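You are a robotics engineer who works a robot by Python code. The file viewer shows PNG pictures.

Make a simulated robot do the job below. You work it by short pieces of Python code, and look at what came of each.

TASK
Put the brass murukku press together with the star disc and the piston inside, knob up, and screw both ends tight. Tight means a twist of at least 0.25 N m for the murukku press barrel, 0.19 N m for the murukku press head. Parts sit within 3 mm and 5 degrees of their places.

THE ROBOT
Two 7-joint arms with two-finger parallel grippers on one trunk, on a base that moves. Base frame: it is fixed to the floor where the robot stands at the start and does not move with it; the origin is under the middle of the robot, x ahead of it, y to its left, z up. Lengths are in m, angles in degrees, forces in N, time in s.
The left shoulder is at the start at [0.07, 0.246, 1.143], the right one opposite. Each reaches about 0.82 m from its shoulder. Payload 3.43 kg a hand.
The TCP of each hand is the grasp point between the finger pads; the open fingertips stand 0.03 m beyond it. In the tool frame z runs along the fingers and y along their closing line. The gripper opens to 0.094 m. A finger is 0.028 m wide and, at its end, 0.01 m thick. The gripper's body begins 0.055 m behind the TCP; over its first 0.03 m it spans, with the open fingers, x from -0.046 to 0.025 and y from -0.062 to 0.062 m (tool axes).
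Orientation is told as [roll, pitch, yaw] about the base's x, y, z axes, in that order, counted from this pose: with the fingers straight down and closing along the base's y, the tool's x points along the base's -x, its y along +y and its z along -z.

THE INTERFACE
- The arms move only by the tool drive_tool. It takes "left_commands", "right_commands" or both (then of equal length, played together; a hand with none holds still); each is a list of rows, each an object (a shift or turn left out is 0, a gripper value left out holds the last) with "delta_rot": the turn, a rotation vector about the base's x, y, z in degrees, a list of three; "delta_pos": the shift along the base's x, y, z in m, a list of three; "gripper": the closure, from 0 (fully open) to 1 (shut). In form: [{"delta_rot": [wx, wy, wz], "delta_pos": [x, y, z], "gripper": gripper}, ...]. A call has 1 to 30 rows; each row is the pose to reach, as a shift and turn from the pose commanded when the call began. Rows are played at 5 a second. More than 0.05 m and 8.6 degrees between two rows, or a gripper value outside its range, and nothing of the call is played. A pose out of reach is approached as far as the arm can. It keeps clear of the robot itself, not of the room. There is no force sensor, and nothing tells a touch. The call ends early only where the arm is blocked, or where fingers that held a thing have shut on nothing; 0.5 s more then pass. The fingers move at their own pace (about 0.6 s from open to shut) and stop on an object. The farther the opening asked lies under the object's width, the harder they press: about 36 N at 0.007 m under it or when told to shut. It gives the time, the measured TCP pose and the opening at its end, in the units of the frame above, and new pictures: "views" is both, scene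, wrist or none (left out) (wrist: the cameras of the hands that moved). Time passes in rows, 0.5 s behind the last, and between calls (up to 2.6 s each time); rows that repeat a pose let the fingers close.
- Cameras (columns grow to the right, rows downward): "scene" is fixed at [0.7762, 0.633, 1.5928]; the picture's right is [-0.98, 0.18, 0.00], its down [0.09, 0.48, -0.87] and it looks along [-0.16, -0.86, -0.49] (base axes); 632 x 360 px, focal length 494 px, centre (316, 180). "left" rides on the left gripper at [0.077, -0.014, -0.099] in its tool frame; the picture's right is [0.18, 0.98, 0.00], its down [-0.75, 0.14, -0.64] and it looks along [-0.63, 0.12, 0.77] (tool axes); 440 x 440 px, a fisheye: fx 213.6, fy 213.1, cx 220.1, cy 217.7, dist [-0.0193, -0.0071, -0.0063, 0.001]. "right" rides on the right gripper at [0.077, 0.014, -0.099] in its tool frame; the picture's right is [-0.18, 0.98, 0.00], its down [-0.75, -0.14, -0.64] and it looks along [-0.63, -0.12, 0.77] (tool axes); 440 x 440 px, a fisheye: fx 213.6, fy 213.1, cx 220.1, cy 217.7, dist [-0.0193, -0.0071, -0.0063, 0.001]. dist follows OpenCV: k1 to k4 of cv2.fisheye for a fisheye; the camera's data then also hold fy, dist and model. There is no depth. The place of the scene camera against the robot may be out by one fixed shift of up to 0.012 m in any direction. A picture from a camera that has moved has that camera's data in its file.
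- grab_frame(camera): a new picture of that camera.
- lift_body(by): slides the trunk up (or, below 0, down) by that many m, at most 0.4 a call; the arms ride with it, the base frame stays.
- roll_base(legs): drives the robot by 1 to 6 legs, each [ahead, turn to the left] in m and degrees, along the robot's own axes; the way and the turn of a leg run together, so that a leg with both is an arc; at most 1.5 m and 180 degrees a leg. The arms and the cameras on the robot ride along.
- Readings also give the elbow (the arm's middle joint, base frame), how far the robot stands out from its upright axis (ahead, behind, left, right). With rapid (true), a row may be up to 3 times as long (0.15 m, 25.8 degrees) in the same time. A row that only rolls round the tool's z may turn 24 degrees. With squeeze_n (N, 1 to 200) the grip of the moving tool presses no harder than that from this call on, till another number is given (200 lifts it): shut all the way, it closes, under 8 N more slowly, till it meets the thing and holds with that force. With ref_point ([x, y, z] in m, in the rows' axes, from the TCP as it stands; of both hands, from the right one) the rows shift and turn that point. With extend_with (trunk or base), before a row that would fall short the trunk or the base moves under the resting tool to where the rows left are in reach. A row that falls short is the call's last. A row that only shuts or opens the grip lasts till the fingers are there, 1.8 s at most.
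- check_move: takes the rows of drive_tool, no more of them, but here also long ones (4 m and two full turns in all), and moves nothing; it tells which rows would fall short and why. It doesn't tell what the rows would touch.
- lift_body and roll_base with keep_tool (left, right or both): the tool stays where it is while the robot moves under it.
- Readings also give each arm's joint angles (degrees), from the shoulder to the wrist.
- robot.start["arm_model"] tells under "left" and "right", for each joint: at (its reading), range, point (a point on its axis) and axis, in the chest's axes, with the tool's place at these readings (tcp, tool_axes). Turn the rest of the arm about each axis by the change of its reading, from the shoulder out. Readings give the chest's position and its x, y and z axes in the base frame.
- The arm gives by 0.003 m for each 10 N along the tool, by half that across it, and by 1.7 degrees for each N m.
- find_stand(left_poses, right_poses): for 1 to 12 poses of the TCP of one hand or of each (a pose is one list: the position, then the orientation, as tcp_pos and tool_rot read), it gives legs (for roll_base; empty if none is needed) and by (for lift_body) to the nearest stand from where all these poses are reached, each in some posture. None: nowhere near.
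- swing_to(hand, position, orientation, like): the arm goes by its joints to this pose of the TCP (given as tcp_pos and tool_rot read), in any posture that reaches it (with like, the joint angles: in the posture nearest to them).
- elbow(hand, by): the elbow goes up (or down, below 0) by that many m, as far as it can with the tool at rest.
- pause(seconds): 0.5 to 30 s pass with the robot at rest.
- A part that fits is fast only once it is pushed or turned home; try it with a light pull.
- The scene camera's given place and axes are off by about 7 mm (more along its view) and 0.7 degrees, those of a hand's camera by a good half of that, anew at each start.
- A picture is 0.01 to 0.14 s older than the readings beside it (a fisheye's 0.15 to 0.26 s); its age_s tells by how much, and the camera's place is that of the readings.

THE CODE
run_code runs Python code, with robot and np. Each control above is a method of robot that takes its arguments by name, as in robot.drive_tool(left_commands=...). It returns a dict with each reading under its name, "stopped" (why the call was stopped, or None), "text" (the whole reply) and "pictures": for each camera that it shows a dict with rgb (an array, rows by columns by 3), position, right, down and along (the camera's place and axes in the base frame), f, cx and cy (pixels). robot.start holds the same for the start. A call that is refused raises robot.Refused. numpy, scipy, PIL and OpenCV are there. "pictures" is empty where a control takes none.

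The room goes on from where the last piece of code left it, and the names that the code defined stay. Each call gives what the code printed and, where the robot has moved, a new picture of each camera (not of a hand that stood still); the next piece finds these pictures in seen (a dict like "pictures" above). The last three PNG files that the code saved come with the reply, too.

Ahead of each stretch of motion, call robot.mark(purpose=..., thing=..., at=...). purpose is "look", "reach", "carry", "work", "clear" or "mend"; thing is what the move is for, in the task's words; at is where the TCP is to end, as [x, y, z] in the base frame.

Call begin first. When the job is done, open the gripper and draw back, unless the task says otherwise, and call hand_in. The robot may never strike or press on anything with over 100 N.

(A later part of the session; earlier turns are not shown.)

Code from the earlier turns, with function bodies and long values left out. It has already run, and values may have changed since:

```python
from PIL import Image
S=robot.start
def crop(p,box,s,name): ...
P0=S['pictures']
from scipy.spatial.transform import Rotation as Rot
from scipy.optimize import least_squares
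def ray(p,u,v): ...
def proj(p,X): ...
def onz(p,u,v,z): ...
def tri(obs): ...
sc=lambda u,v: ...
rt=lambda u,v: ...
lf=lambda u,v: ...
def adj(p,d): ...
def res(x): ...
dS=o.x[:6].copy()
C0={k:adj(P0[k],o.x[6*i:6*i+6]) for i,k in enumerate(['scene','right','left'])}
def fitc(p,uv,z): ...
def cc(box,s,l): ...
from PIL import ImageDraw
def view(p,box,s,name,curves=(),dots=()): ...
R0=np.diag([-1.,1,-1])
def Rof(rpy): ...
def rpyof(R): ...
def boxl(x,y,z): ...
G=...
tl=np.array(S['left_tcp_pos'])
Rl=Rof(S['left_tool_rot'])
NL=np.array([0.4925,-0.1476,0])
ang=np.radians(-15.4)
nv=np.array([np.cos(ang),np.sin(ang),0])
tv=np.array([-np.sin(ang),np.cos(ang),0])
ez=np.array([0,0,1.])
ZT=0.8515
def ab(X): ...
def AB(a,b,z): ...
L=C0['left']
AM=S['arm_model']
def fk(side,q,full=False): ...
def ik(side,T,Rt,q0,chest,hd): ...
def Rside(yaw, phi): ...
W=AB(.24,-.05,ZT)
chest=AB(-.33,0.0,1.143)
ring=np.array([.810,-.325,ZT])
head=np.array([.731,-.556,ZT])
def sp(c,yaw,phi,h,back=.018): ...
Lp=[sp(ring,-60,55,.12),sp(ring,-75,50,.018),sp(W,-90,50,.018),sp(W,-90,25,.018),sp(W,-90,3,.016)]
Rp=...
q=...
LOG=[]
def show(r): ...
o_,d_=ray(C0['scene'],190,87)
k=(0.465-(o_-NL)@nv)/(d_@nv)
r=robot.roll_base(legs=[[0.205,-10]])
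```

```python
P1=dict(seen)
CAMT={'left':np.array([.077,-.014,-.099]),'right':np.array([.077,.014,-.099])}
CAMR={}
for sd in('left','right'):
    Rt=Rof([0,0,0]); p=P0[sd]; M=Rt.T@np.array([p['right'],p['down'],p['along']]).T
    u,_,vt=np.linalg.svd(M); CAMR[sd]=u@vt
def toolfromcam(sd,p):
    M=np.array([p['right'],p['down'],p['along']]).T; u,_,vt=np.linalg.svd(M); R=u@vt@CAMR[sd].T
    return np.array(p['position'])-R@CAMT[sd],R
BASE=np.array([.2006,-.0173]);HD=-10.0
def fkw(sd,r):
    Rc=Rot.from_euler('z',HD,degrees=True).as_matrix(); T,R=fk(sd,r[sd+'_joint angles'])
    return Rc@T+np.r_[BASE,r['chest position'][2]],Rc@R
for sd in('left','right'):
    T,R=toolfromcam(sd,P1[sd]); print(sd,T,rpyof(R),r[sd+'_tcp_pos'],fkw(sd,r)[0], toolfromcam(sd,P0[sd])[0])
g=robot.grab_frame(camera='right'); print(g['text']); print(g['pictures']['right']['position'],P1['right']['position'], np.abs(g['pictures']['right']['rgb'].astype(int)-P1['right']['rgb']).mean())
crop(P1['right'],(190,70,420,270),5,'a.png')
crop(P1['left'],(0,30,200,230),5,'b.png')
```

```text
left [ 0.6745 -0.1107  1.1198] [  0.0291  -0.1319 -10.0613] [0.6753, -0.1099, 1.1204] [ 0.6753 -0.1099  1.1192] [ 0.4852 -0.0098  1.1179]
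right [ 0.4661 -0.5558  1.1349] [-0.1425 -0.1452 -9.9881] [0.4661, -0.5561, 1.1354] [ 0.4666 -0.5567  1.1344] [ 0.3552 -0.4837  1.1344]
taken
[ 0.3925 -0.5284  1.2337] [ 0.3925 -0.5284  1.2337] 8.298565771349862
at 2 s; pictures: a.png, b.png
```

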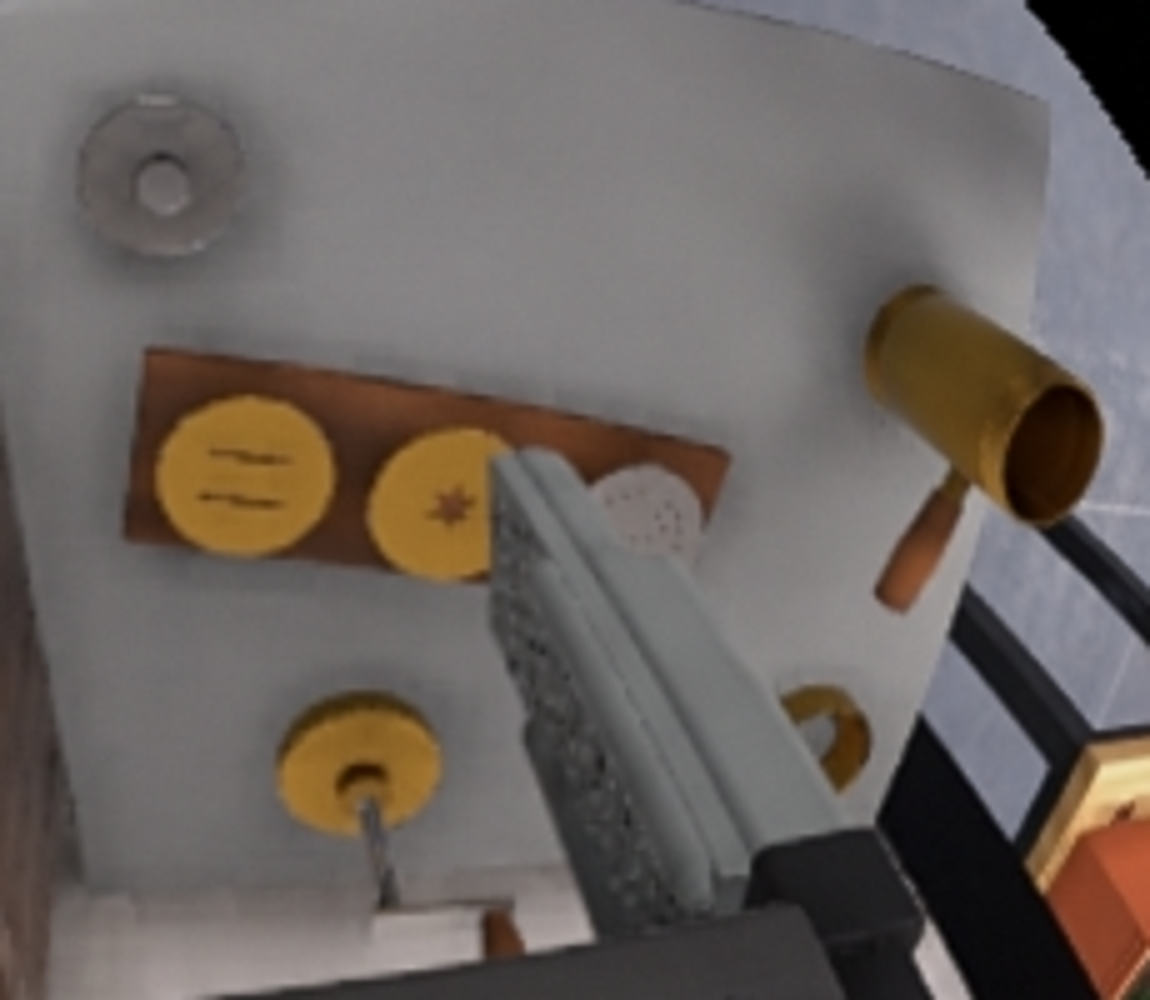

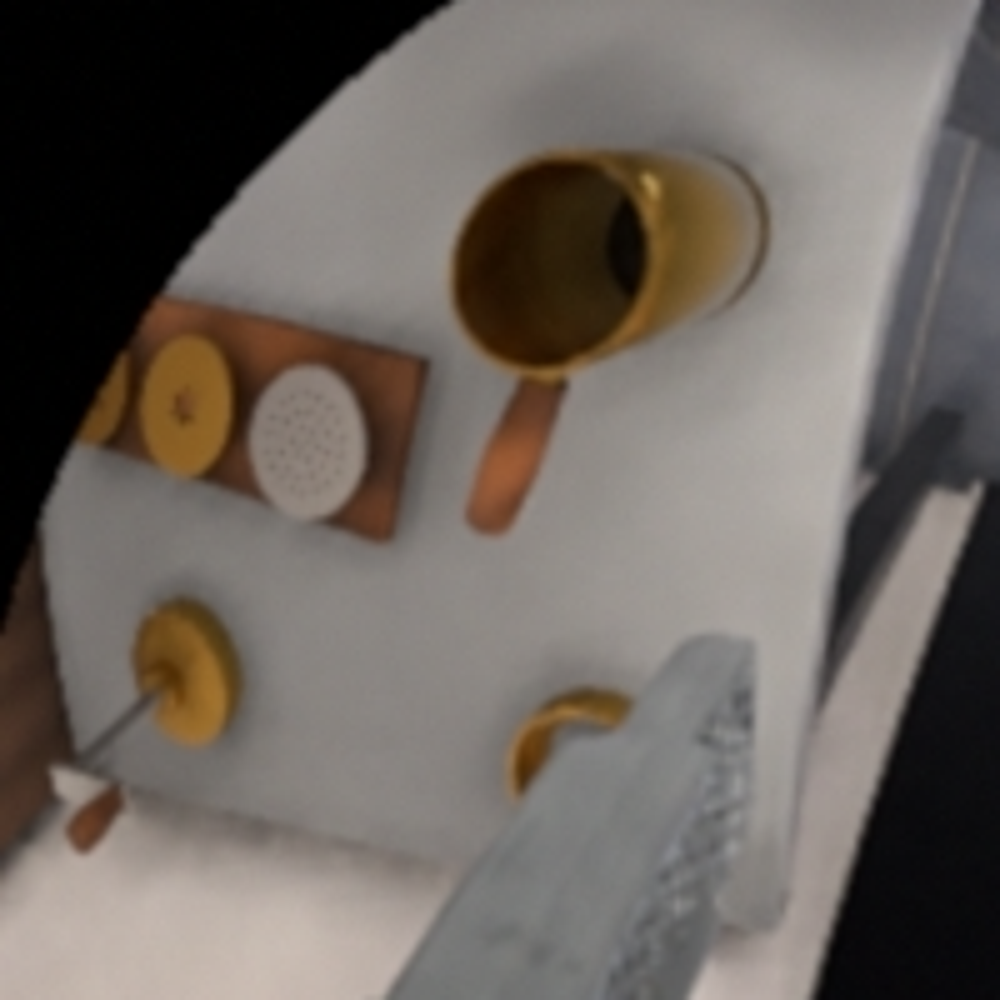

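```python
from scipy.spatial.transform import Slerp
from scipy.ndimage import gaussian_filter1d
CMD={'left':[np.array([.6751,-.1102,1.1192]),Rof([0,0,-10]),0.],'right':[np.array([.4663,-.5562,1.1348]),Rof([0,0,-10]),0.]}
def dense(sd,wps,v,w,smooth):
    P=[CMD[sd]]
    for x in wps:
        x=list(x)+[None]*(3-len(x))
        P.append([np.array(x[0],float) if x[0] is not None else P[-1][0],x[1] if x[1] is not None else P[-1][1],x[2] if x[2] is not None else P[-1][2]])
    c=[0]
    for a,b in zip(P,P[1:]):
        c.append(c[-1]+max(np.linalg.norm(b[0]-a[0])/v,np.degrees(Rot.from_matrix(b[1]@a[1].T).magnitude())/w,abs(b[2]-a[2])/.5,1e-3))
    c=np.array(c); s=np.linspace(0,c[-1],601)
    X=np.stack([np.interp(s,c,[p[0][i] for p in P]) for i in range(3)],1)
    if smooth and len(P)>2:
        Xe=np.concatenate([2*X[0]-X[:0:-1],X,2*X[-1]-X[-2::-1]]); X=gaussian_filter1d(Xe,min(smooth/c[-1]*600,120),axis=0)[600:1201]
    sl=Slerp(c,Rot.from_matrix([p[1] for p in P]))
    return c[-1],lambda u:(np.array([np.interp(u*c[-1],s,X[:,i]) for i in range(3)]),sl(min(u*c[-1],c[-1])).as_matrix(),float(np.interp(u*c[-1],c,[p[2] for p in P])))
def ease(n):
    k=np.arange(n)+.5; w=np.minimum(1,np.minimum(k,n-k)/2.); return np.cumsum(w)/w.sum()
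def plan(left=None,right=None,v=.035,w=8.,smooth=.5,n=None):
    D={sd:dense(sd,wp,v,w,smooth) for sd,wp in(('left',left),('right',right)) if wp}
    n=n or int(np.ceil(max(d[0] for d in D.values())+1.99))
    return {sd:[d[1](u) for u in ease(n)] for sd,d in D.items()}
def rows(sd,poses):
    return [dict(delta_pos=[float(x) for x in T-CMD[sd][0]],delta_rot=[float(x) for x in np.degrees(Rot.from_matrix(R@CMD[sd][1].T).as_rotvec())],gripper=float(np.clip(g,0,1))) for T,R,g in poses]
def check(pl):
    print(len(next(iter(pl.values()))),'rows:',robot.check_move(**{sd+'_commands':rows(sd,p) for sd,p in pl.items()})['text'])
def err(r):
    for sd in('left','right'):
        T=np.array(r[sd+'_tcp_pos']);R=Rof(r[sd+'_tool_rot']);Tf,Rf=fkw(sd,r)
        print(sd,'cmd',CMD[sd][0],'err mm',np.round((T-CMD[sd][0])*1e3,1),'fk',np.round((Tf-CMD[sd][0])*1e3,1),'rot',np.round(np.degrees(Rot.from_matrix(R@CMD[sd][1].T).as_rotvec()),2),np.round(np.degrees(Rot.from_matrix(Rf@CMD[sd][1].T).as_rotvec()),2),'w',r[sd+'_width'],'q',r[sd+'_joint angles'])
    print('t',r['t'],'stopped',r['stopped'],'chest',r['chest position'],r['trunk travel left (down, up)'])
def run(pl,**kw):
    r=robot.drive_tool(**{sd+'_commands':rows(sd,p) for sd,p in pl.items()},**kw)
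    for sd,p in pl.items(): CMD[sd]=list(p[-1])
    r['cmd']={k:list(v) for k,v in CMD.items()}
    LOG.append(r); err(r)
    if r['stopped'] or 'short' in r['text']: print(r['text'])
    return r
W=AB(.262,-.048,ZT); LYAW=-98
star=np.array([.6046,-.4885,.8755])
Tl,Rl=sp(W,LYAW,4,.05,back=.085)
Rm=Slerp([0,1],Rot.from_matrix([CMD['left'][1],Rl]))(.6).as_matrix()
pl=plan(left=[((CMD['left'][0]+Tl)/2+tv*.02,Rm),(Tl,Rl)],right=[(np.r_[star[:2],.965],Rof([0,0,62]))])
print(W,Tl,ab(Tl)); check(pl)
```

```text
[ 0.7323 -0.2635  0.8515] [ 0.7441 -0.1795  0.9074] [0.2511 0.0361 0.9074]
17 rows: every row is in reach
at 2 s; pictures: scene
```

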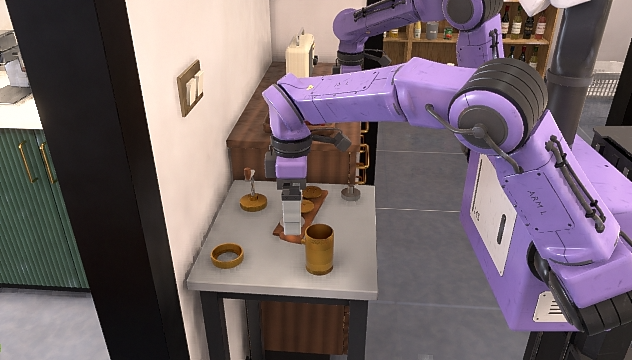

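```python
A=np.array([ab(T+R@np.array([0,0,-.19])) for T,R,g in pl['left']]); print(A[::3])
assert A[:,0].max()<.33
robot.mark(purpose='reach',thing='star disc',at=[0.605,-0.488,0.903])
r=run(pl); print(r['left_elbow'],r['right_elbow'])
```

```text
[[0.1633 0.0877 1.3062]
 [0.1378 0.1265 1.2639]
 [0.1257 0.1731 1.2004]
 [0.1345 0.2149 1.1219]
 [0.1709 0.2282 1.0213]
 [0.2214 0.2251 0.9288]]
left cmd [ 0.7441 -0.1795  0.9074] err mm [ 1.9 -0.5 -2.2] fk [ 0.3  0.7 -1.7] rot [-0.04 -0.25 -0.01] [-0.17 -0.31  0.01] w 0.0942 q [50.2, 21.0, 115.0, 68.5, -22.0, -54.3, -81.0]
right cmd [ 0.6046 -0.4885  0.965 ] err mm [ 2.9 -1.8 -0.5] fk [ 0.8 -0.1 -1.5] rot [ 0.05  0.09 -0.1 ] [0.02 0.06 0.07] w 0.094 q [145.8, 1.6, -22.9, 102.9, 30.1, -53.4, -89.3]
t 5.7 stopped None chest [0.2048, -0.0182, 1.1426] [-0.723, 0.117]
[0.5461, 0.2517, 0.9746] [0.4082, -0.3247, 1.3698]
at 6 s; pictures: scene, right, left
```

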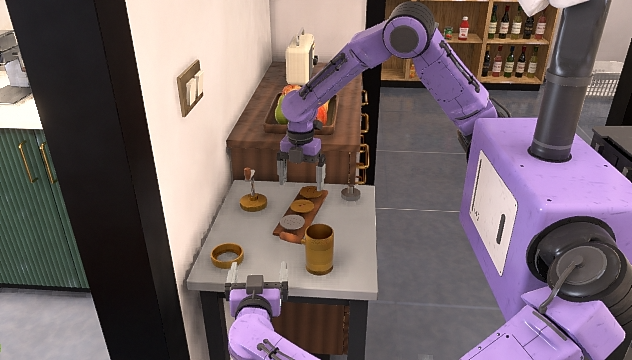

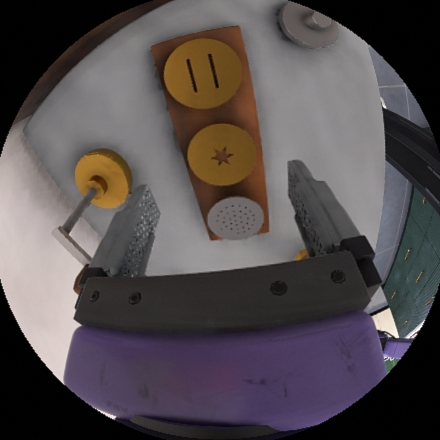

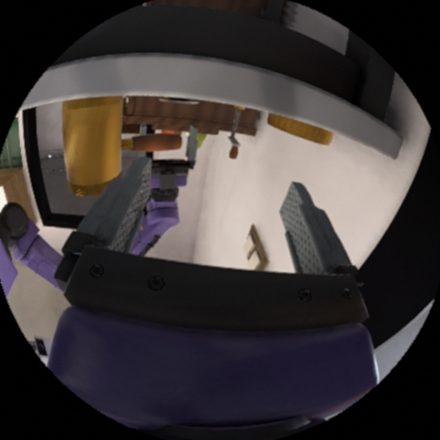

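```python
P2=dict(seen)
def Rside(yaw,phi): return Rof([0,-(90-phi),yaw])@np.diag([-1.,-1,1])
crop(P2['right'],(120,10,320,250),5,'a.png')
crop(P2['left'],(40,70,360,220),4,'b.png')
crop(P2['scene'],(200,130,380,320),6,'c.png')
for sd in('left','right'):
    T,R=toolfromcam(sd,P2[sd]); print(sd,(T-CMD[sd][0])*1e3,np.degrees(Rot.from_matrix(R@CMD[sd][1].T).as_rotvec()))
print(r['robot x, y, heading'],r['chest axes'])
```

```text
left [ 1.5618  0.5465 -3.635 ] [-0.1037 -0.166  -0.0327]
right [ 0.5153 -0.6899 -0.6623] [-0.0587 -0.0007 -0.0033]
[0.2022, -0.0184, -10.3] [[0.9847, -0.1743, -0.0001], [0.1743, 0.9847, 0.0001], [0.0001, -0.0001, 1.0]]
at 6 s; pictures: a.png, b.png, c.png
```

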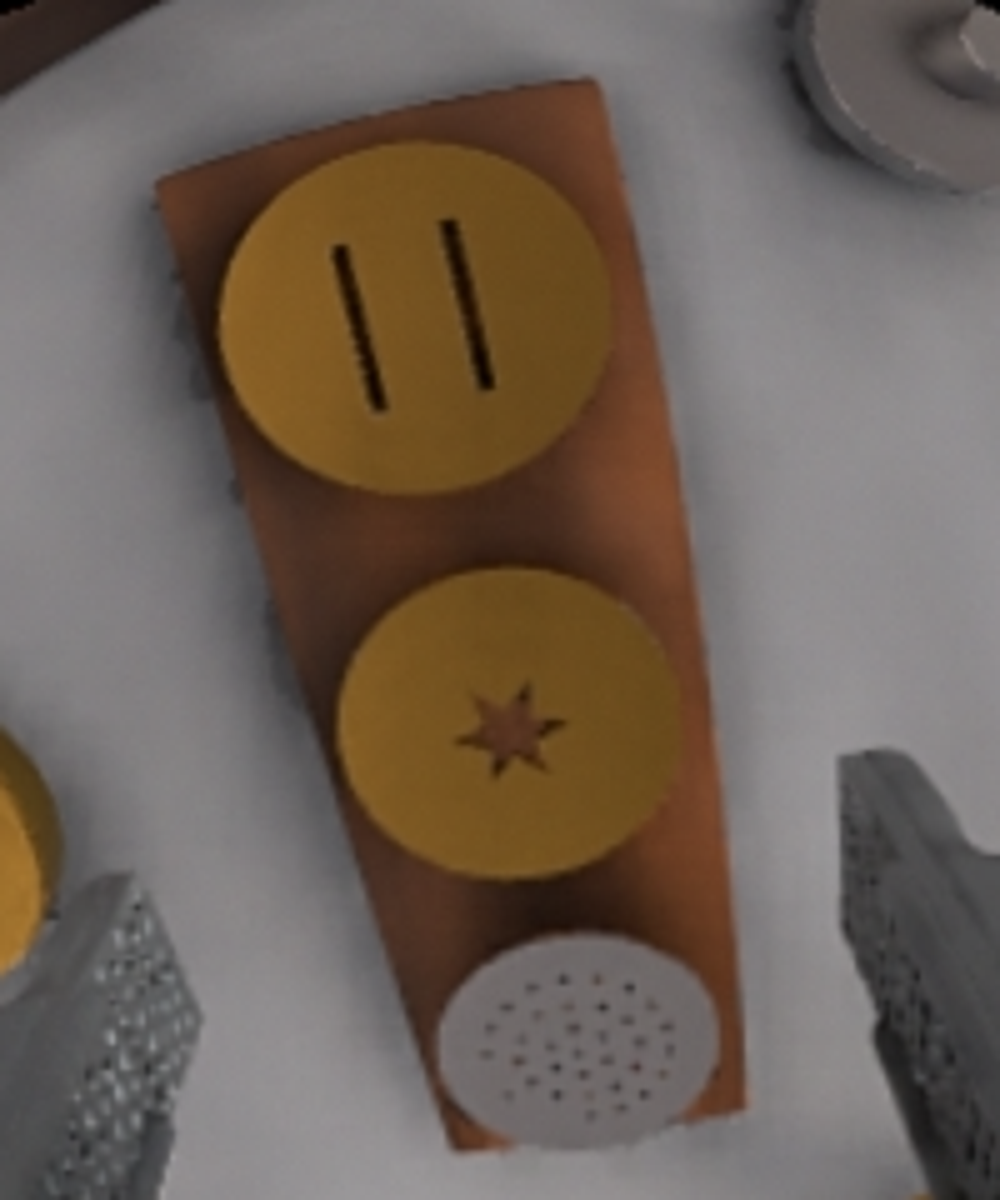

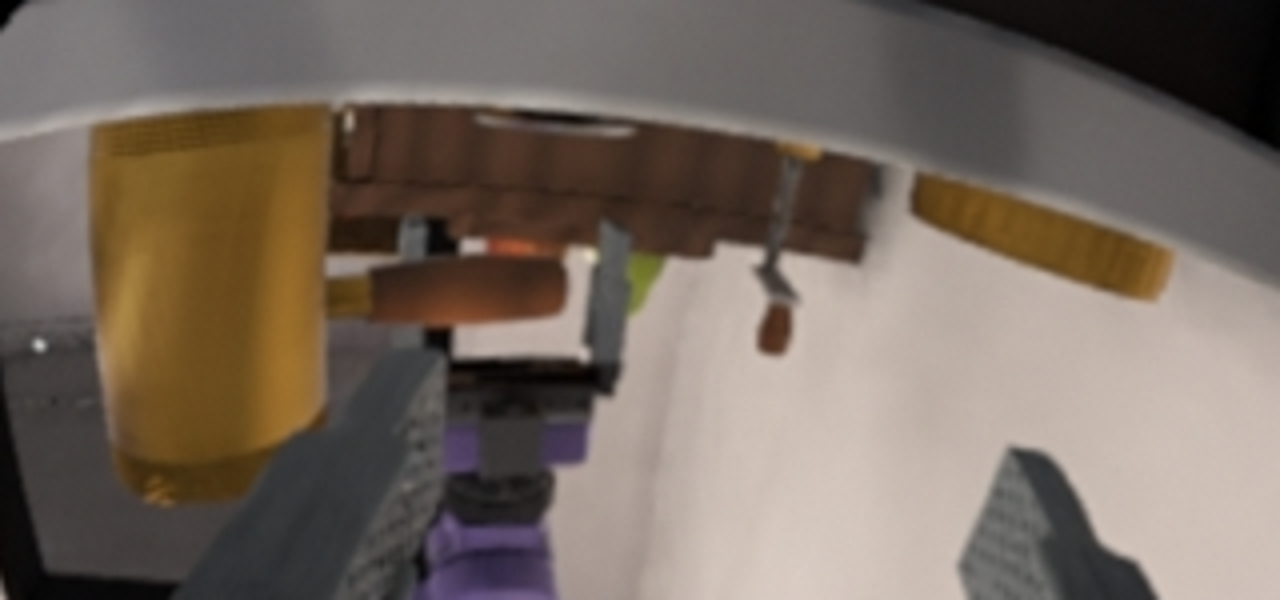

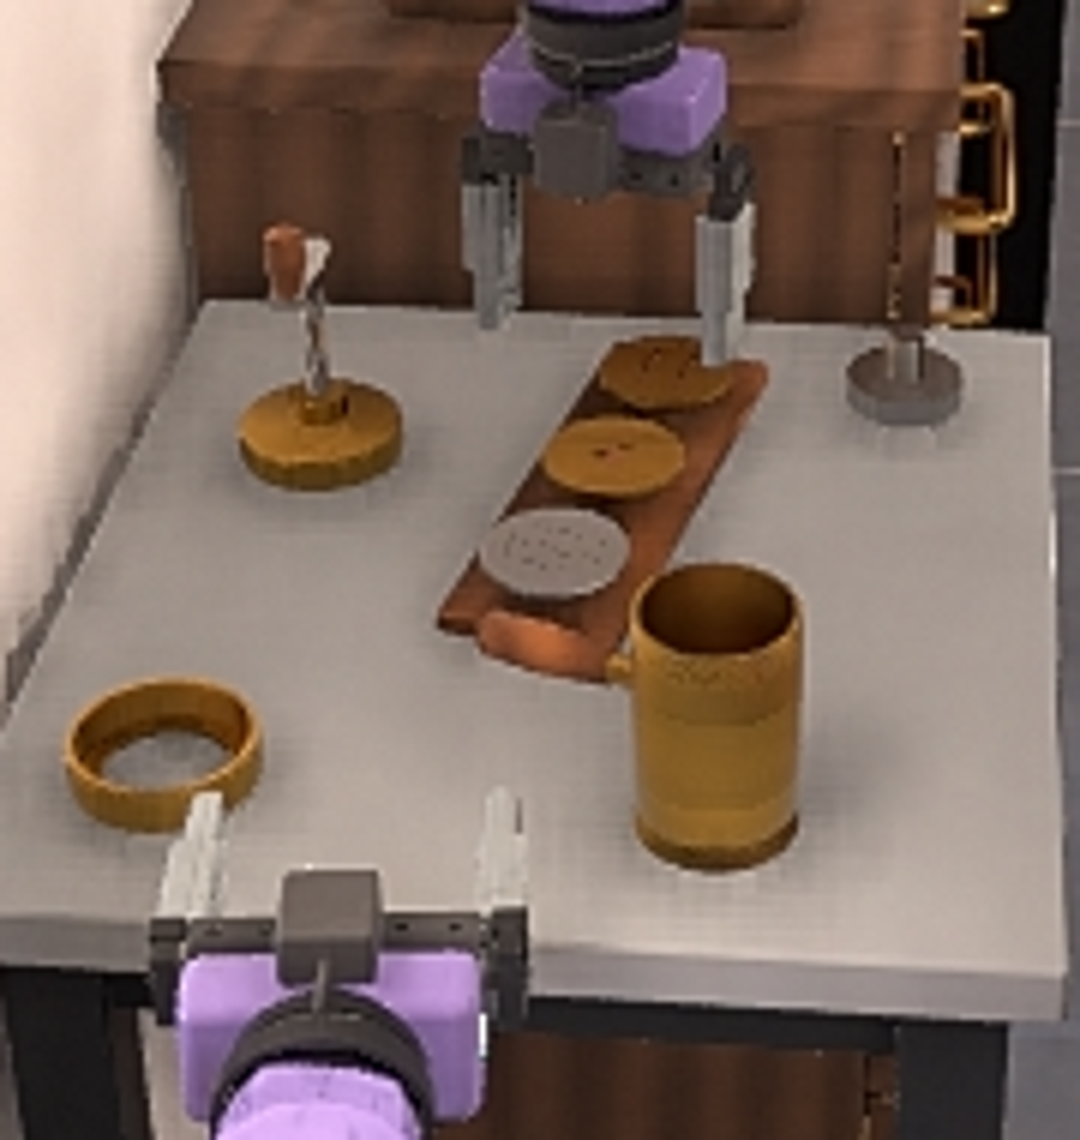

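```python
def mosaic(items,name,s=12,h=20,cols=None):
    ims=[]
    for p,(u,v) in items:
        im=Image.fromarray(p['rgb']).crop((u-h,v-h,u+h,v+h)).resize((2*h*s,2*h*s),Image.BICUBIC)
        d=ImageDraw.Draw(im); d.text((2,2),str((u-h,v-h)),fill=(255,255,0)); ims.append(im)
    cols=cols or int(np.ceil(np.sqrt(len(ims)))); M=Image.new('RGB',(cols*2*h*s,-(-len(ims)//cols)*2*h*s))
    for i,im in enumerate(ims): M.paste(im,((i%cols)*2*h*s,(i//cols)*2*h*s))
    M.save(name)
mosaic([(P1['right'],(150,200)),(P2['right'],(295,178)),(P2['left'],(143,175)),(P2['left'],(292,198))],'a.png',s=10,h=25)
mosaic([(P0['right'],(150,200)),(P0['right'],(295,178)),(P1['left'],(143,175)),(P1['left'],(292,198))],'b.png',s=10,h=25)
crop(P2['left'],(130,110,230,230),9,'c.png')
```

```text
at 6 s; pictures: a.png, b.png, c.png
```

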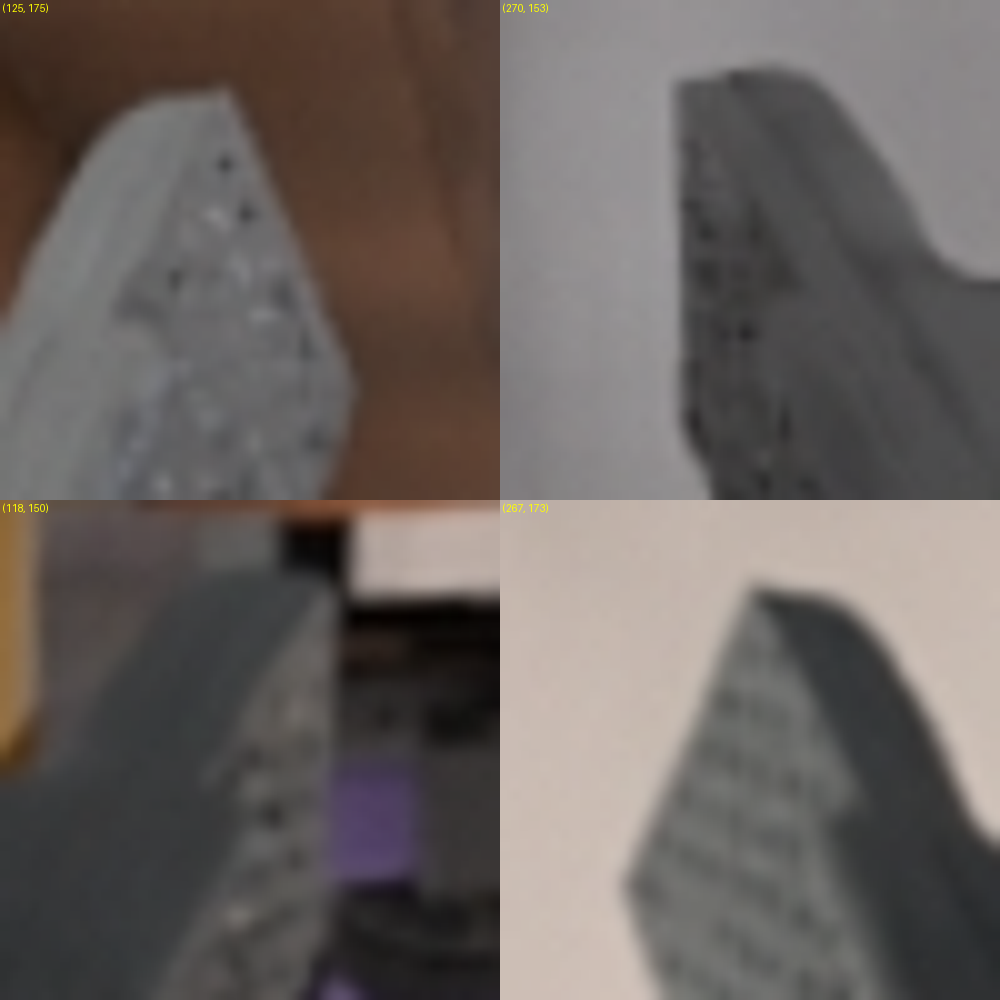

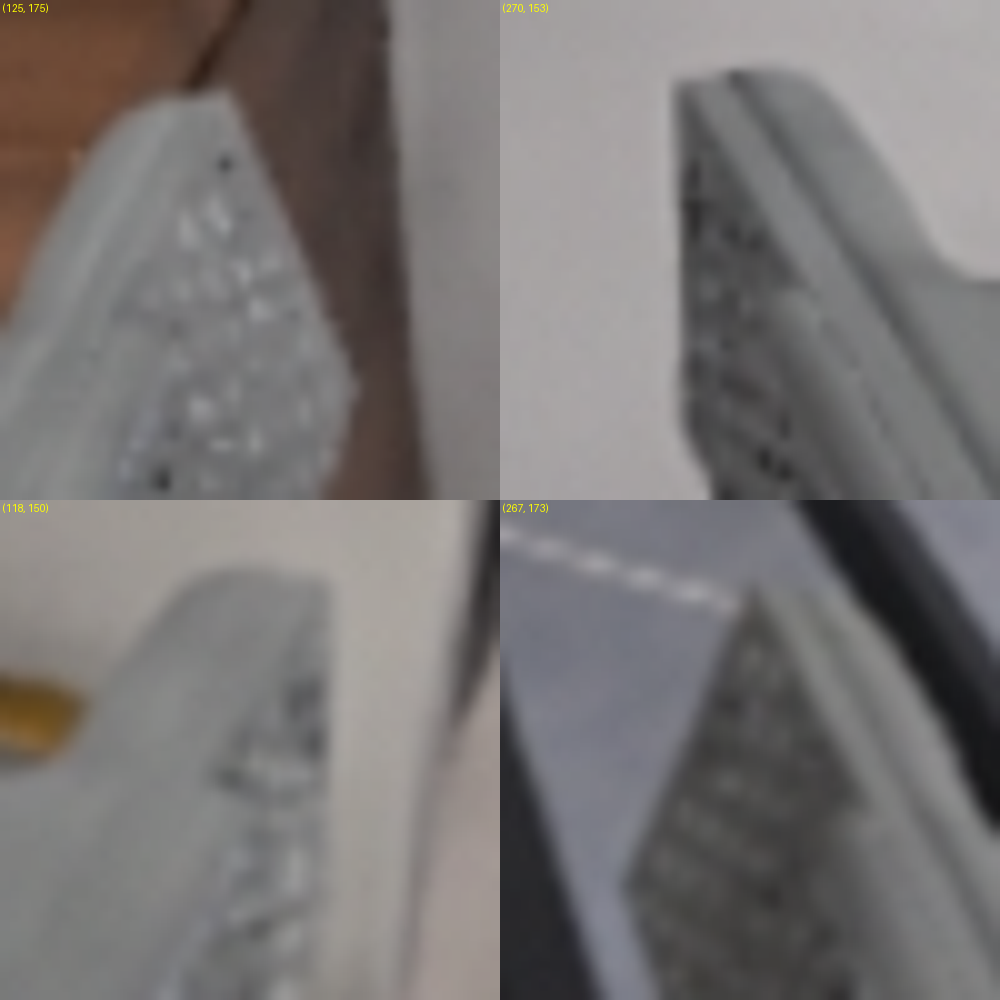

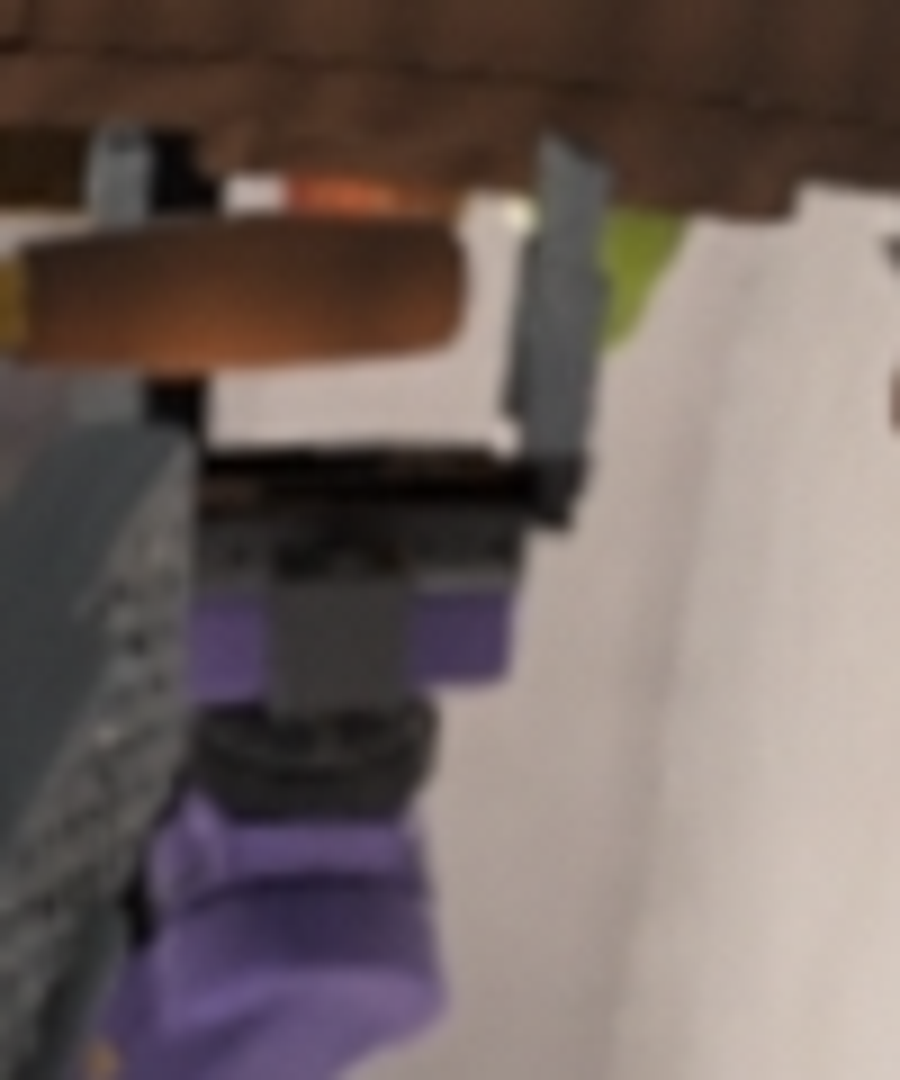

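```python
from scipy.ndimage import map_coordinates
VIEWS={}; PTS={}; CIRC={}; COBS=[]; TOBS=[]
def addview(n,sd,p,T,R,grp=1,sig=.0005): VIEWS[n]=dict(sd=sd,p=p,T=np.array(T,float),R=R,grp=grp,sig=sig)
def bestpose(sd,r,p=None,free=True):
    Tf,Rf=fkw(sd,r); Tf=Tf.copy(); Tf[2]+=(1.143+(0.117-r['trunk travel left (down, up)'][1]))-r['chest position'][2]
    Ts=[Tf,Tf,np.array(r[sd+'_tcp_pos'])]; Rs=[Rf,Rof(r[sd+'_tool_rot'])]
    if p is not None: T,R=toolfromcam(sd,p); Ts.append(T); Rs.append(R)
    Ts+=[Tf]*2
    if free: Ts+=[r['cmd'][sd][0]]*2
    return np.mean(Ts,0),Rot.from_matrix(Rs).mean().as_matrix()
addview('r0','right',P0['right'],[.3558,-.4849,1.1344],Rof([0,0,0]),0); addview('l0','left',P0['left'],[.4846,-.0087,1.1186],Rof([0,0,0]),0)
addview('r1','right',P1['right'],[.4663,-.5562,1.1348],Rof([-.05,-.1,-10]),1,.0015); addview('l1','left',P1['left'],[.6751,-.1102,1.1195],Rof([0,-.1,-10]),1,.0015)
addview('r2','right',P2['right'],*bestpose('right',r,P2['right'])); addview('l2','left',P2['left'],*bestpose('left',r,P2['left']))
VIEWS['s']=dict(sd='scene',p=P0['scene'])
def ob(vn,box,s): return lambda u,v:(vn,box[0]+u/s-.5,box[1]+v/s-.5)
s0=ob('s',(180,150),5);r0=ob('r0',(150,120),5);l0=ob('l0',(0,100),6);r1=ob('r1',(190,70),5);l1=ob('l1',(0,30),5);r2=ob('r2',(120,10),5);l2=ob('l2',(40,70),4);s2=ob('s',(200,130),6)
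PTS=dict(star=[s0(611,278),r0(448,535),l0(131,381),r1(450,506),l1(185,406),r2(511,730)],
 sieve=[s0(562,358),r0(603,568),l0(247,461),l1(307,442),r2(578,1050)],slot=[s0(655,208),r0(275,495),r1(245,478),r2(414,318)],
 cNL=[s0(989,714),r0(1117,215),l0(850,58),r1(1050,102)],cNR=[s0(975,180),r0(62,68)],cFR=[s0(268,152),r0(120,770),r1(90,890)],cFL=[s0(36,655),l1(765,930)],
 bNL=[r0(706,508),l0(349,410),r1(731,456),l1(427,360),r2(747,1108)],bFL=[l0(322,550),l1(387,541),r2(452,1151),s2(438,618)],bNR=[r0(206,383),r1(146,350),r2(597,80),s2(768,366)],bFR=[r0(171,518),r1(124,540),r2(156,184)],
 btop=[s0(697,405),l0(420,507),r1(1052,455),l1(550,263)],knob=[l0(58,798),l1(80,845),l2(772,351),s2(285,232)],htip=[l0(400,638),r1(892,603),l1(489,528),l2(568,283)],pknob=[r0(228,283),r1(162,188),s2(905,338)])
OWN={'right':[((1,-1),147.4,183.3),((-1,-1),160.3,213.5),((1,1),286.8,160.4),((-1,1),287.8,195.0)],'left':[((1,-1),151.1,157.7),((1,1),291.6,180.6),((-1,1),278.6,211.1)]}
PAR=dict(scene=dS.copy(),left=np.zeros(6),right=np.zeros(6),grp0=np.zeros(3),pad=np.array([.0135,.047,.03]))
def vpose(n,P):
    V=VIEWS[n]; d=P.get('v_'+n,np.zeros(6)); T=V['T']+d[:3]; R=Rot.from_rotvec(d[3:]).as_matrix()@V['R']
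    if V['grp']==0:
        g=P['grp0']; Rg=Rot.from_rotvec([0,0,g[2]]).as_matrix(); T=Rg@T+[g[0],g[1],0]; R=Rg@R
    return T,R
def camat(sd,p,T,R,P=None):
    m=(P or PAR)[sd]; M=R@Rot.from_rotvec(m[3:]).as_matrix()@CAMR[sd]
    q=dict(p); q.update(position=T+R@(CAMT[sd]+m[:3]),right=M[:,0],down=M[:,1],along=M[:,2]); return q
def cam(n,P=None):
    P=P or PAR; V=VIEWS[n]
    if V['sd']=='scene': return adj(V['p'],P['scene'])
    return camat(V['sd'],V['p'],*vpose(n,P),P)
def rays(p,uv):
    uv=np.asarray(uv,float)
    if p.get('model')=='fisheye':
        x=(uv[:,0]-p['cx'])/p['f']; y=(uv[:,1]-p['cy'])/p['fy']; td=np.hypot(x,y); k=p['dist']; th=td
        for _ in range(8): th=td/(1+k[0]*th**2+k[1]*th**4+k[2]*th**6+k[3]*th**8)
        s=np.sin(th)/np.maximum(td,1e-9); d=np.stack([x*s,y*s,np.cos(th)],1)
    else: d=np.stack([(uv[:,0]-p['cx'])/p['f'],(uv[:,1]-p['cy'])/p['f'],np.ones(len(uv))],1)
    return d@np.array([p['right'],p['down'],p['along']])
def cres(p,uv,c,z,rad):
    d=rays(p,uv); X=p['position']+d*((z-p['position'][2])/d[:,2])[:,None]
    a=np.arctan2(X[:,1]-c[1],X[:,0]-c[0])
    f=lambda a:proj(p,np.stack([c[0]+rad*np.cos(a),c[1]+rad*np.sin(a),np.full(len(a),z)],1))
    q=f(a); t=f(a+.01)-q; t/=np.linalg.norm(t,axis=1)[:,None]; e=np.asarray(uv)-q
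    return e[:,0]*t[:,1]-e[:,1]*t[:,0]
EXTRA=[]
def bundle(verbose=True):
    for n,V in VIEWS.items():
        if V['sd']!='scene': PAR.setdefault('v_'+n,np.zeros(6))
    for n,o in PTS.items():
        if 'p_'+n not in PAR: PAR['p_'+n]=tri([(cam(vn),u,v) for vn,u,v in o])[0]
    keys=list(PAR); sz=np.cumsum([0]+[len(PAR[k]) for k in keys])
    un=lambda x:{k:x[sz[i]:sz[i+1]] for i,k in enumerate(keys)}
    def f(x):
        P=un(x); C={n:cam(n,P) for n in VIEWS}; r=[]
        for n,o in PTS.items():
            for vn,u,v in o: r.append((proj(C[vn],P['p_'+n])[0]-[u,v])/(.8 if n in('knob','htip','btop','cNL','cNR','cFR','cFL') else .35))
        for sd,o in OWN.items():
            c=camat(sd,P0[sd],np.zeros(3),np.eye(3),P)
            for (a,b),u,v in o: r.append((proj(c,P['pad']*[a,b,1])[0]-[u,v])/.3)
            r+=[P[sd][:3]/.0025,P[sd][3:]/np.radians(.3)]
        r+=[P['scene'][:3]/.006,P['scene'][3:]/np.radians(.5),P['grp0']/[.002,.002,.003],(P['pad']-[.0135,.047,.03])/[.001,.0002,.0003]]
        for n,V in VIEWS.items():
            if V['sd']!='scene': d=P['v_'+n]; r+=[d[:3]/V['sig'],d[3:]/(V['sig']*2.5)]
        Z=lambda n:P['p_'+n][2]
        r.append([(Z('cNL')-Z('cNR'))/.001,(Z('cNL')-Z('cFR'))/.001,(Z('cNL')-Z('cFL'))/.001,(Z('star')-Z('sieve'))/.0003,(Z('star')-Z('slot'))/.0003,(Z('bNL')-Z('bFL'))/.0003,(Z('bNL')-Z('bNR'))/.0003,(Z('bNL')-Z('bFR'))/.0003])
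        for g in EXTRA: r.append(g(P,C))
        return np.concatenate(r)
    o=least_squares(f,np.concatenate([PAR[k] for k in keys]),x_scale=.001,loss='soft_l1',f_scale=2,max_nfev=15)
    PAR.update({k:v.copy() for k,v in un(o.x).items()}); sg=un(np.sqrt(np.diag(np.linalg.pinv(o.jac.T@o.jac))))
    print('cost',o.cost,len(o.fun),len(o.x))
    if verbose:
        for k in keys:
            if verbose is True or any(k.startswith(x) for x in verbose): print(k,PAR[k],'+-',np.round(sg[k]*1e3,1))
bundle()
```

```text
cost 32.50081364117192 196 105
scene [-0.0037  0.0045 -0.0035  0.0069 -0.0013 -0.0018] +- [4.4 4.2 4.8 3.3 4.1 3. ]
left [-0.0034  0.0006  0.0067 -0.0005 -0.0042  0.0026] +- [0.6 0.4 0.7 2.4 3.5 2.2]
right [-0.0024  0.0007  0.0068  0.      0.0004 -0.0044] +- [0.5 0.5 0.7 2.7 2.7 2.1]
grp0 [-0.002   0.0016  0.0002] +- [1.3 1.4 1.9]
pad [0.0136 0.0472 0.0299] +- [0.1 0.2 0.3]
v_r0 [-0.      0.0001  0.0002  0.0003 -0.0003  0.0002] +- [0.5 0.5 0.5 1.2 1.2 1.2]
v_l0 [-0.0001 -0.      0.0001 -0.0003 -0.     -0.0002] +- [0.5 0.5 0.5 1.2 1.2 1.2]
v_r1 [ 0.0015  0.0007 -0.0016 -0.001  -0.0004 -0.0003] +- [1.1 1.  1.2 2.9 3.2 2.4]
v_l1 [ 0.0009 -0.0002 -0.0006  0.0018 -0.0003  0.0012] +- [1.1 1.2 1.3 2.9 3.3 2.9]
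v_r2 [-0.0001 -0.0003 -0.0002 -0.0003  0.0002 -0.0002] +- [0.5 0.5 0.5 1.2 1.2 1.2]
v_l2 [-0.      0.0001  0.0002 -0.0002  0.0001  0.    ] +- [0.5 0.5 0.5 1.2 1.2 1.2]
p_star [ 0.6053 -0.485   0.8708] +- [0.7 0.7 1.2]
p_sieve [ 0.6418 -0.4139  0.8708] +- [0.8 0.8 1.2]
p_slot [ 0.5692 -0.5558  0.8708] +- [0.6 0.7 1.2]
p_cNL [ 0.4922 -0.1449  0.8457] +- [1.3 1.5 1.6]
p_cNR [ 0.3696 -0.5946  0.8458] +- [1.7 1.8 1.9]
p_cFR [ 0.7836 -0.7077  0.8457] +- [2.4 2.3 1.8]
p_cFL [ 0.9043 -0.2623  0.8455] +- [2.2 2.5 1.8]
p_bNL [ 0.6255 -0.3583  0.8555] +- [0.7 0.9 1.2]
p_bFL [ 0.6955 -0.3953  0.8555] +- [0.9 0.9 1.2]
p_bNR [ 0.515  -0.5748  0.8554] +- [0.7 0.7 1.2]
p_bFR [ 0.5859 -0.6107  0.8555] +- [0.7 0.8 1.2]
p_btop [ 0.601  -0.2505  0.9478] +- [1.1 1.3 1.7]
p_knob [ 0.7441 -0.5087  0.9861] +- [1.3 2.8 1.5]
p_htip [ 0.6842 -0.3076  0.909 ] +- [0.9 1.5 1.1]
p_pknob [ 0.4554 -0.5468  0.882 ] +- [0.9 0.8 1.8]
at 6 s; pictures: none, as the robot has not moved
```

```python
import inspect
TZP=[.03,.004]
def bundle(verbose=True):
    for n,V in VIEWS.items():
        if V['sd']!='scene': PAR.setdefault('v_'+n,np.zeros(6))
    for n,o in PTS.items():
        if 'p_'+n not in PAR: PAR['p_'+n]=tri([(cam(vn),u,v) for vn,u,v in o])[0]
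    keys=list(PAR); sz=np.cumsum([0]+[len(PAR[k]) for k in keys])
    un=lambda x:{k:x[sz[i]:sz[i+1]] for i,k in enumerate(keys)}
    def f(x):
        P=un(x); C={n:cam(n,P) for n in VIEWS}; r=[]
        for n,o in PTS.items():
            for vn,u,v in o: r.append((proj(C[vn],P['p_'+n])[0]-[u,v])/(.8 if n in('knob','htip','btop','cNL','cNR','cFR','cFL') else .35))
        for sd,o in OWN.items():
            c=camat(sd,P0[sd],np.zeros(3),np.eye(3),P)
            for (a,b),u,v in o: r.append((proj(c,P['pad']*[a,b,1])[0]-[u,v])/.3)
            r+=[P[sd][:3]/.0025,P[sd][3:]/np.radians(.3)]
        for hn,(a,b),(vn,u,v) in TOBS:
            T,R=vpose(hn,P); r.append((proj(C[vn],T+R@(P['pad']*[a,b,1]))[0]-[u,v])/.5)
        r+=[P['scene'][:3]/.006,P['scene'][3:]/np.radians(.5),P['grp0']/[.002,.002,.003],(P['pad']-[.0135,.047,TZP[0]])/[.001,.0002,TZP[1]]]
        for n,V in VIEWS.items():
            if V['sd']!='scene': d=P['v_'+n]; r+=[d[:3]/V['sig'],d[3:]/(V['sig']*2.5)]
        Z=lambda n:P['p_'+n][2]
        r.append([(Z('cNL')-Z('cNR'))/.001,(Z('cNL')-Z('cFR'))/.001,(Z('cNL')-Z('cFL'))/.001,(Z('star')-Z('sieve'))/.0003,(Z('star')-Z('slot'))/.0003,(Z('bNL')-Z('bFL'))/.0003,(Z('bNL')-Z('bNR'))/.0003,(Z('bNL')-Z('bFR'))/.0003])
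        for g in EXTRA: r.append(g(P,C))
        return np.concatenate(r)
    o=least_squares(f,np.concatenate([PAR[k] for k in keys]),x_scale=.001,loss='soft_l1',f_scale=2,max_nfev=15)
    PAR.update({k:v.copy() for k,v in un(o.x).items()}); sg=un(np.sqrt(np.diag(np.linalg.pinv(o.jac.T@o.jac))))
    print('cost',o.cost,len(o.fun),len(o.x))
    if verbose:
        for k in keys:
            if verbose is True or any(k.startswith(x) for x in verbose): print(k,PAR[k],'+-',np.round(sg[k]*1e3,1))
bundle(['scene','left','right','pad','p_star','p_cNL'])
sg_=ob('s',(380,120),7); l2z=ob('l2',(130,110),9)
TOBS+=[('l0',(-1,-1),sg_(116,728)),('l0',(1,-1),sg_(224,716)),('r2',(1,-1),l2z(545,130)),('r2',(1,1),l2z(135,120)),('r2',(-1,-1),s2(499,329)),('r2',(-1,1),s2(703,364)),('l2',(-1,1),s2(223,794)),('l2',(-1,-1),s2(493,790))]
for hn,(a,b),(vn,u,v) in TOBS:
    T,R=vpose(hn,PAR); print(hn,vn,proj(cam(vn),T+R@(PAR['pad']*[a,b,1]))[0]-[u,v])
bundle(['scene','left','right','pad','p_','grp'])
```

```text
cost 30.328789330533905 196 105
scene [-0.0034  0.0049 -0.0018  0.0058 -0.001  -0.0018] +- [4.4 4.2 4.7 3.3 4.1 3. ]
left [-0.0035  0.0005  0.0031 -0.0011 -0.0046  0.0025] +- [0.6 0.4 1.7 2.4 3.5 2.1]
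right [-0.0026  0.0006  0.0031 -0.0001  0.0006 -0.0046] +- [0.5 0.5 1.8 2.7 2.7 2.1]
pad [0.0136 0.0471 0.0259] +- [0.1 0.2 1.8]
p_star [ 0.6054 -0.4849  0.8742] +- [0.7 0.7 1.9]
p_cNL [ 0.4922 -0.1447  0.8491] +- [1.3 1.5 2.3]
l0 s [ 2.5116 -0.7563]
l0 s [ 1.6071 -0.5938]
r2 l2 [-0.3474  0.8425]
r2 l2 [1.0667 1.1158]
r2 s [ 0.1366 -0.417 ]
r2 s [-0.0718 -0.8458]
l2 s [0.4564 1.4725]
l2 s [-0.3751  1.1127]
cost 35.92061774714192 212 105
scene [-0.0068  0.0067 -0.0002  0.0069 -0.0029  0.0001] +- [3.1 3.2 3.2 2.  3.3 2.2]
left [-0.003   0.0004  0.0051 -0.0017 -0.0047  0.0027] +- [0.6 0.4 1.  2.  2.7 2. ]
right [-0.0021  0.0007  0.0051 -0.0001  0.0006 -0.0049] +- [0.5 0.5 1.1 2.7 2.6 2. ]
grp0 [-0.0013  0.0015 -0.0008] +- [1.1 1.4 1.8]
pad [0.0137 0.0474 0.0286] +- [0.1 0.2 0.9]
p_star [ 0.6051 -0.4852  0.8725] +- [0.6 0.6 1. ]
p_sieve [ 0.6415 -0.4141  0.8724] +- [0.6 0.7 1. ]
p_slot [ 0.569  -0.5561  0.8724] +- [0.6 0.7 1. ]
p_cNL [ 0.492  -0.145   0.8473] +- [1.3 1.4 1.5]
p_cNR [ 0.3694 -0.5948  0.8475] +- [1.7 1.8 1.7]
p_cFR [ 0.784  -0.7082  0.8473] +- [2.3 2.2 1.7]
p_cFL [ 0.9044 -0.2624  0.8472] +- [1.9 2.4 1.7]
p_bNL [ 0.6253 -0.3585  0.8571] +- [0.7 0.8 1. ]
p_bFL [ 0.6952 -0.3954  0.8572] +- [0.7 0.8 1. ]
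p_bNR [ 0.5148 -0.5751  0.8571] +- [0.7 0.7 1. ]
p_bFR [ 0.5857 -0.6109  0.8571] +- [0.7 0.8 1. ]
p_btop [ 0.6006 -0.2506  0.9497] +- [1.  1.3 1.6]
p_knob [ 0.7443 -0.51    0.9873] +- [1.2 2.6 1.5]
p_htip [ 0.6841 -0.3081  0.9099] +- [0.9 1.4 1.2]
p_pknob [ 0.4552 -0.547   0.8838] +- [0.8 0.8 1.7]
at 6 s; pictures: none, as the robot has not moved
```

```python
ZT=0.8473; NL=np.array([0.492,-0.1455,0])
def Rz(d): return Rot.from_euler('z',d,degrees=True).as_matrix()
pl=plan(right=[([.6049,-.4850,.92],),([.6049,-.4850,.8955],)],n=11)
T,R,g=CMD['left']; T2=T+tv*.012+ez*.012
pl['left']=[(T+(T2-T)*.6,R@Rz(-4),0),(T2,R@Rz(-12),0)]+[(T2,R@Rz(-a),0) for a in [30,52,74,96,118,140,160,174,180]]
check(pl)
robot.mark(purpose='reach',thing='star disc',at=[.6049,-.4850,.8955])
r=run(pl)
```

```text
11 rows: every row is in reach
left cmd [ 0.7473 -0.1679  0.9194] err mm [ 2.1  0.4 -0.5] fk [0.6 0.7 0. ] rot [0.22 0.21 0.01] [0.14 0.23 0.09] w 0.0942 q [74.3, 26.0, 78.1, 71.2, 24.2, -49.4, 74.5]
right cmd [ 0.6049 -0.485   0.8955] err mm [ 1.7 -0.4 -1. ] fk [0.1 0.  0. ] rot [ 0.05  0.09 -0.1 ] [-0.01  0.11 -0.02] w 0.094 q [137.4, 4.5, -20.2, 102.5, 28.4, -43.1, -92.7]
t 8.4 stopped None chest [0.2031, -0.0176, 1.1423] [-0.723, 0.117]
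at 8 s; pictures: scene, right, left
```

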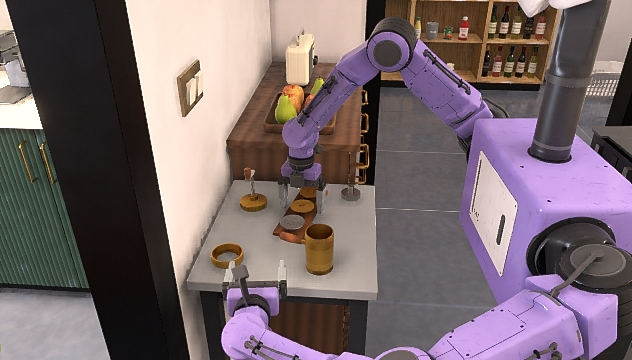

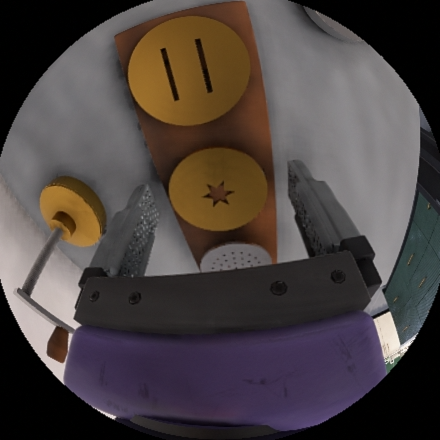

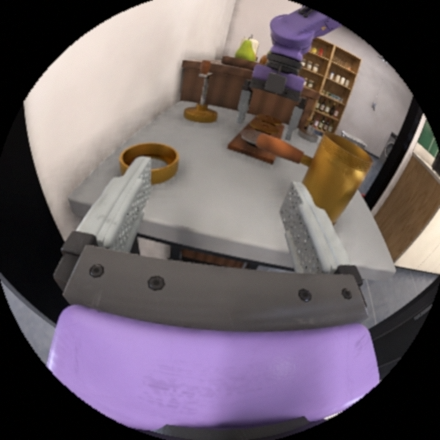

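```python
P3=dict(seen)
addview('r3','right',P3['right'],*bestpose('right',r,P3['right'])); addview('l3','left',P3['left'],*bestpose('left',r,P3['left']))
def circ(c,z,rad,a0=0,a1=360,n=73):
    a=np.radians(np.linspace(a0,a1,n)); return np.stack([c[0]+rad*np.cos(a),c[1]+rad*np.sin(a),np.full(n,z)],1)
st=PAR['p_star']
view(cam('r3'),(100,0,320,280),4.2,'a.png',[],[circ(st,st[2],.033),circ(PAR['p_slot'],st[2],.033),[PAR['p_'+k] for k in('star','slot','sieve','bFR','bNR')]])
crop(P3['right'],(190,165,250,225),15,'b.png')
view(cam('l3'),(60,50,400,290),3.5,'c.png',[],[[PAR['p_'+k] for k in PTS]])
```

```text
at 8 s; pictures: a.png, b.png, c.png
```

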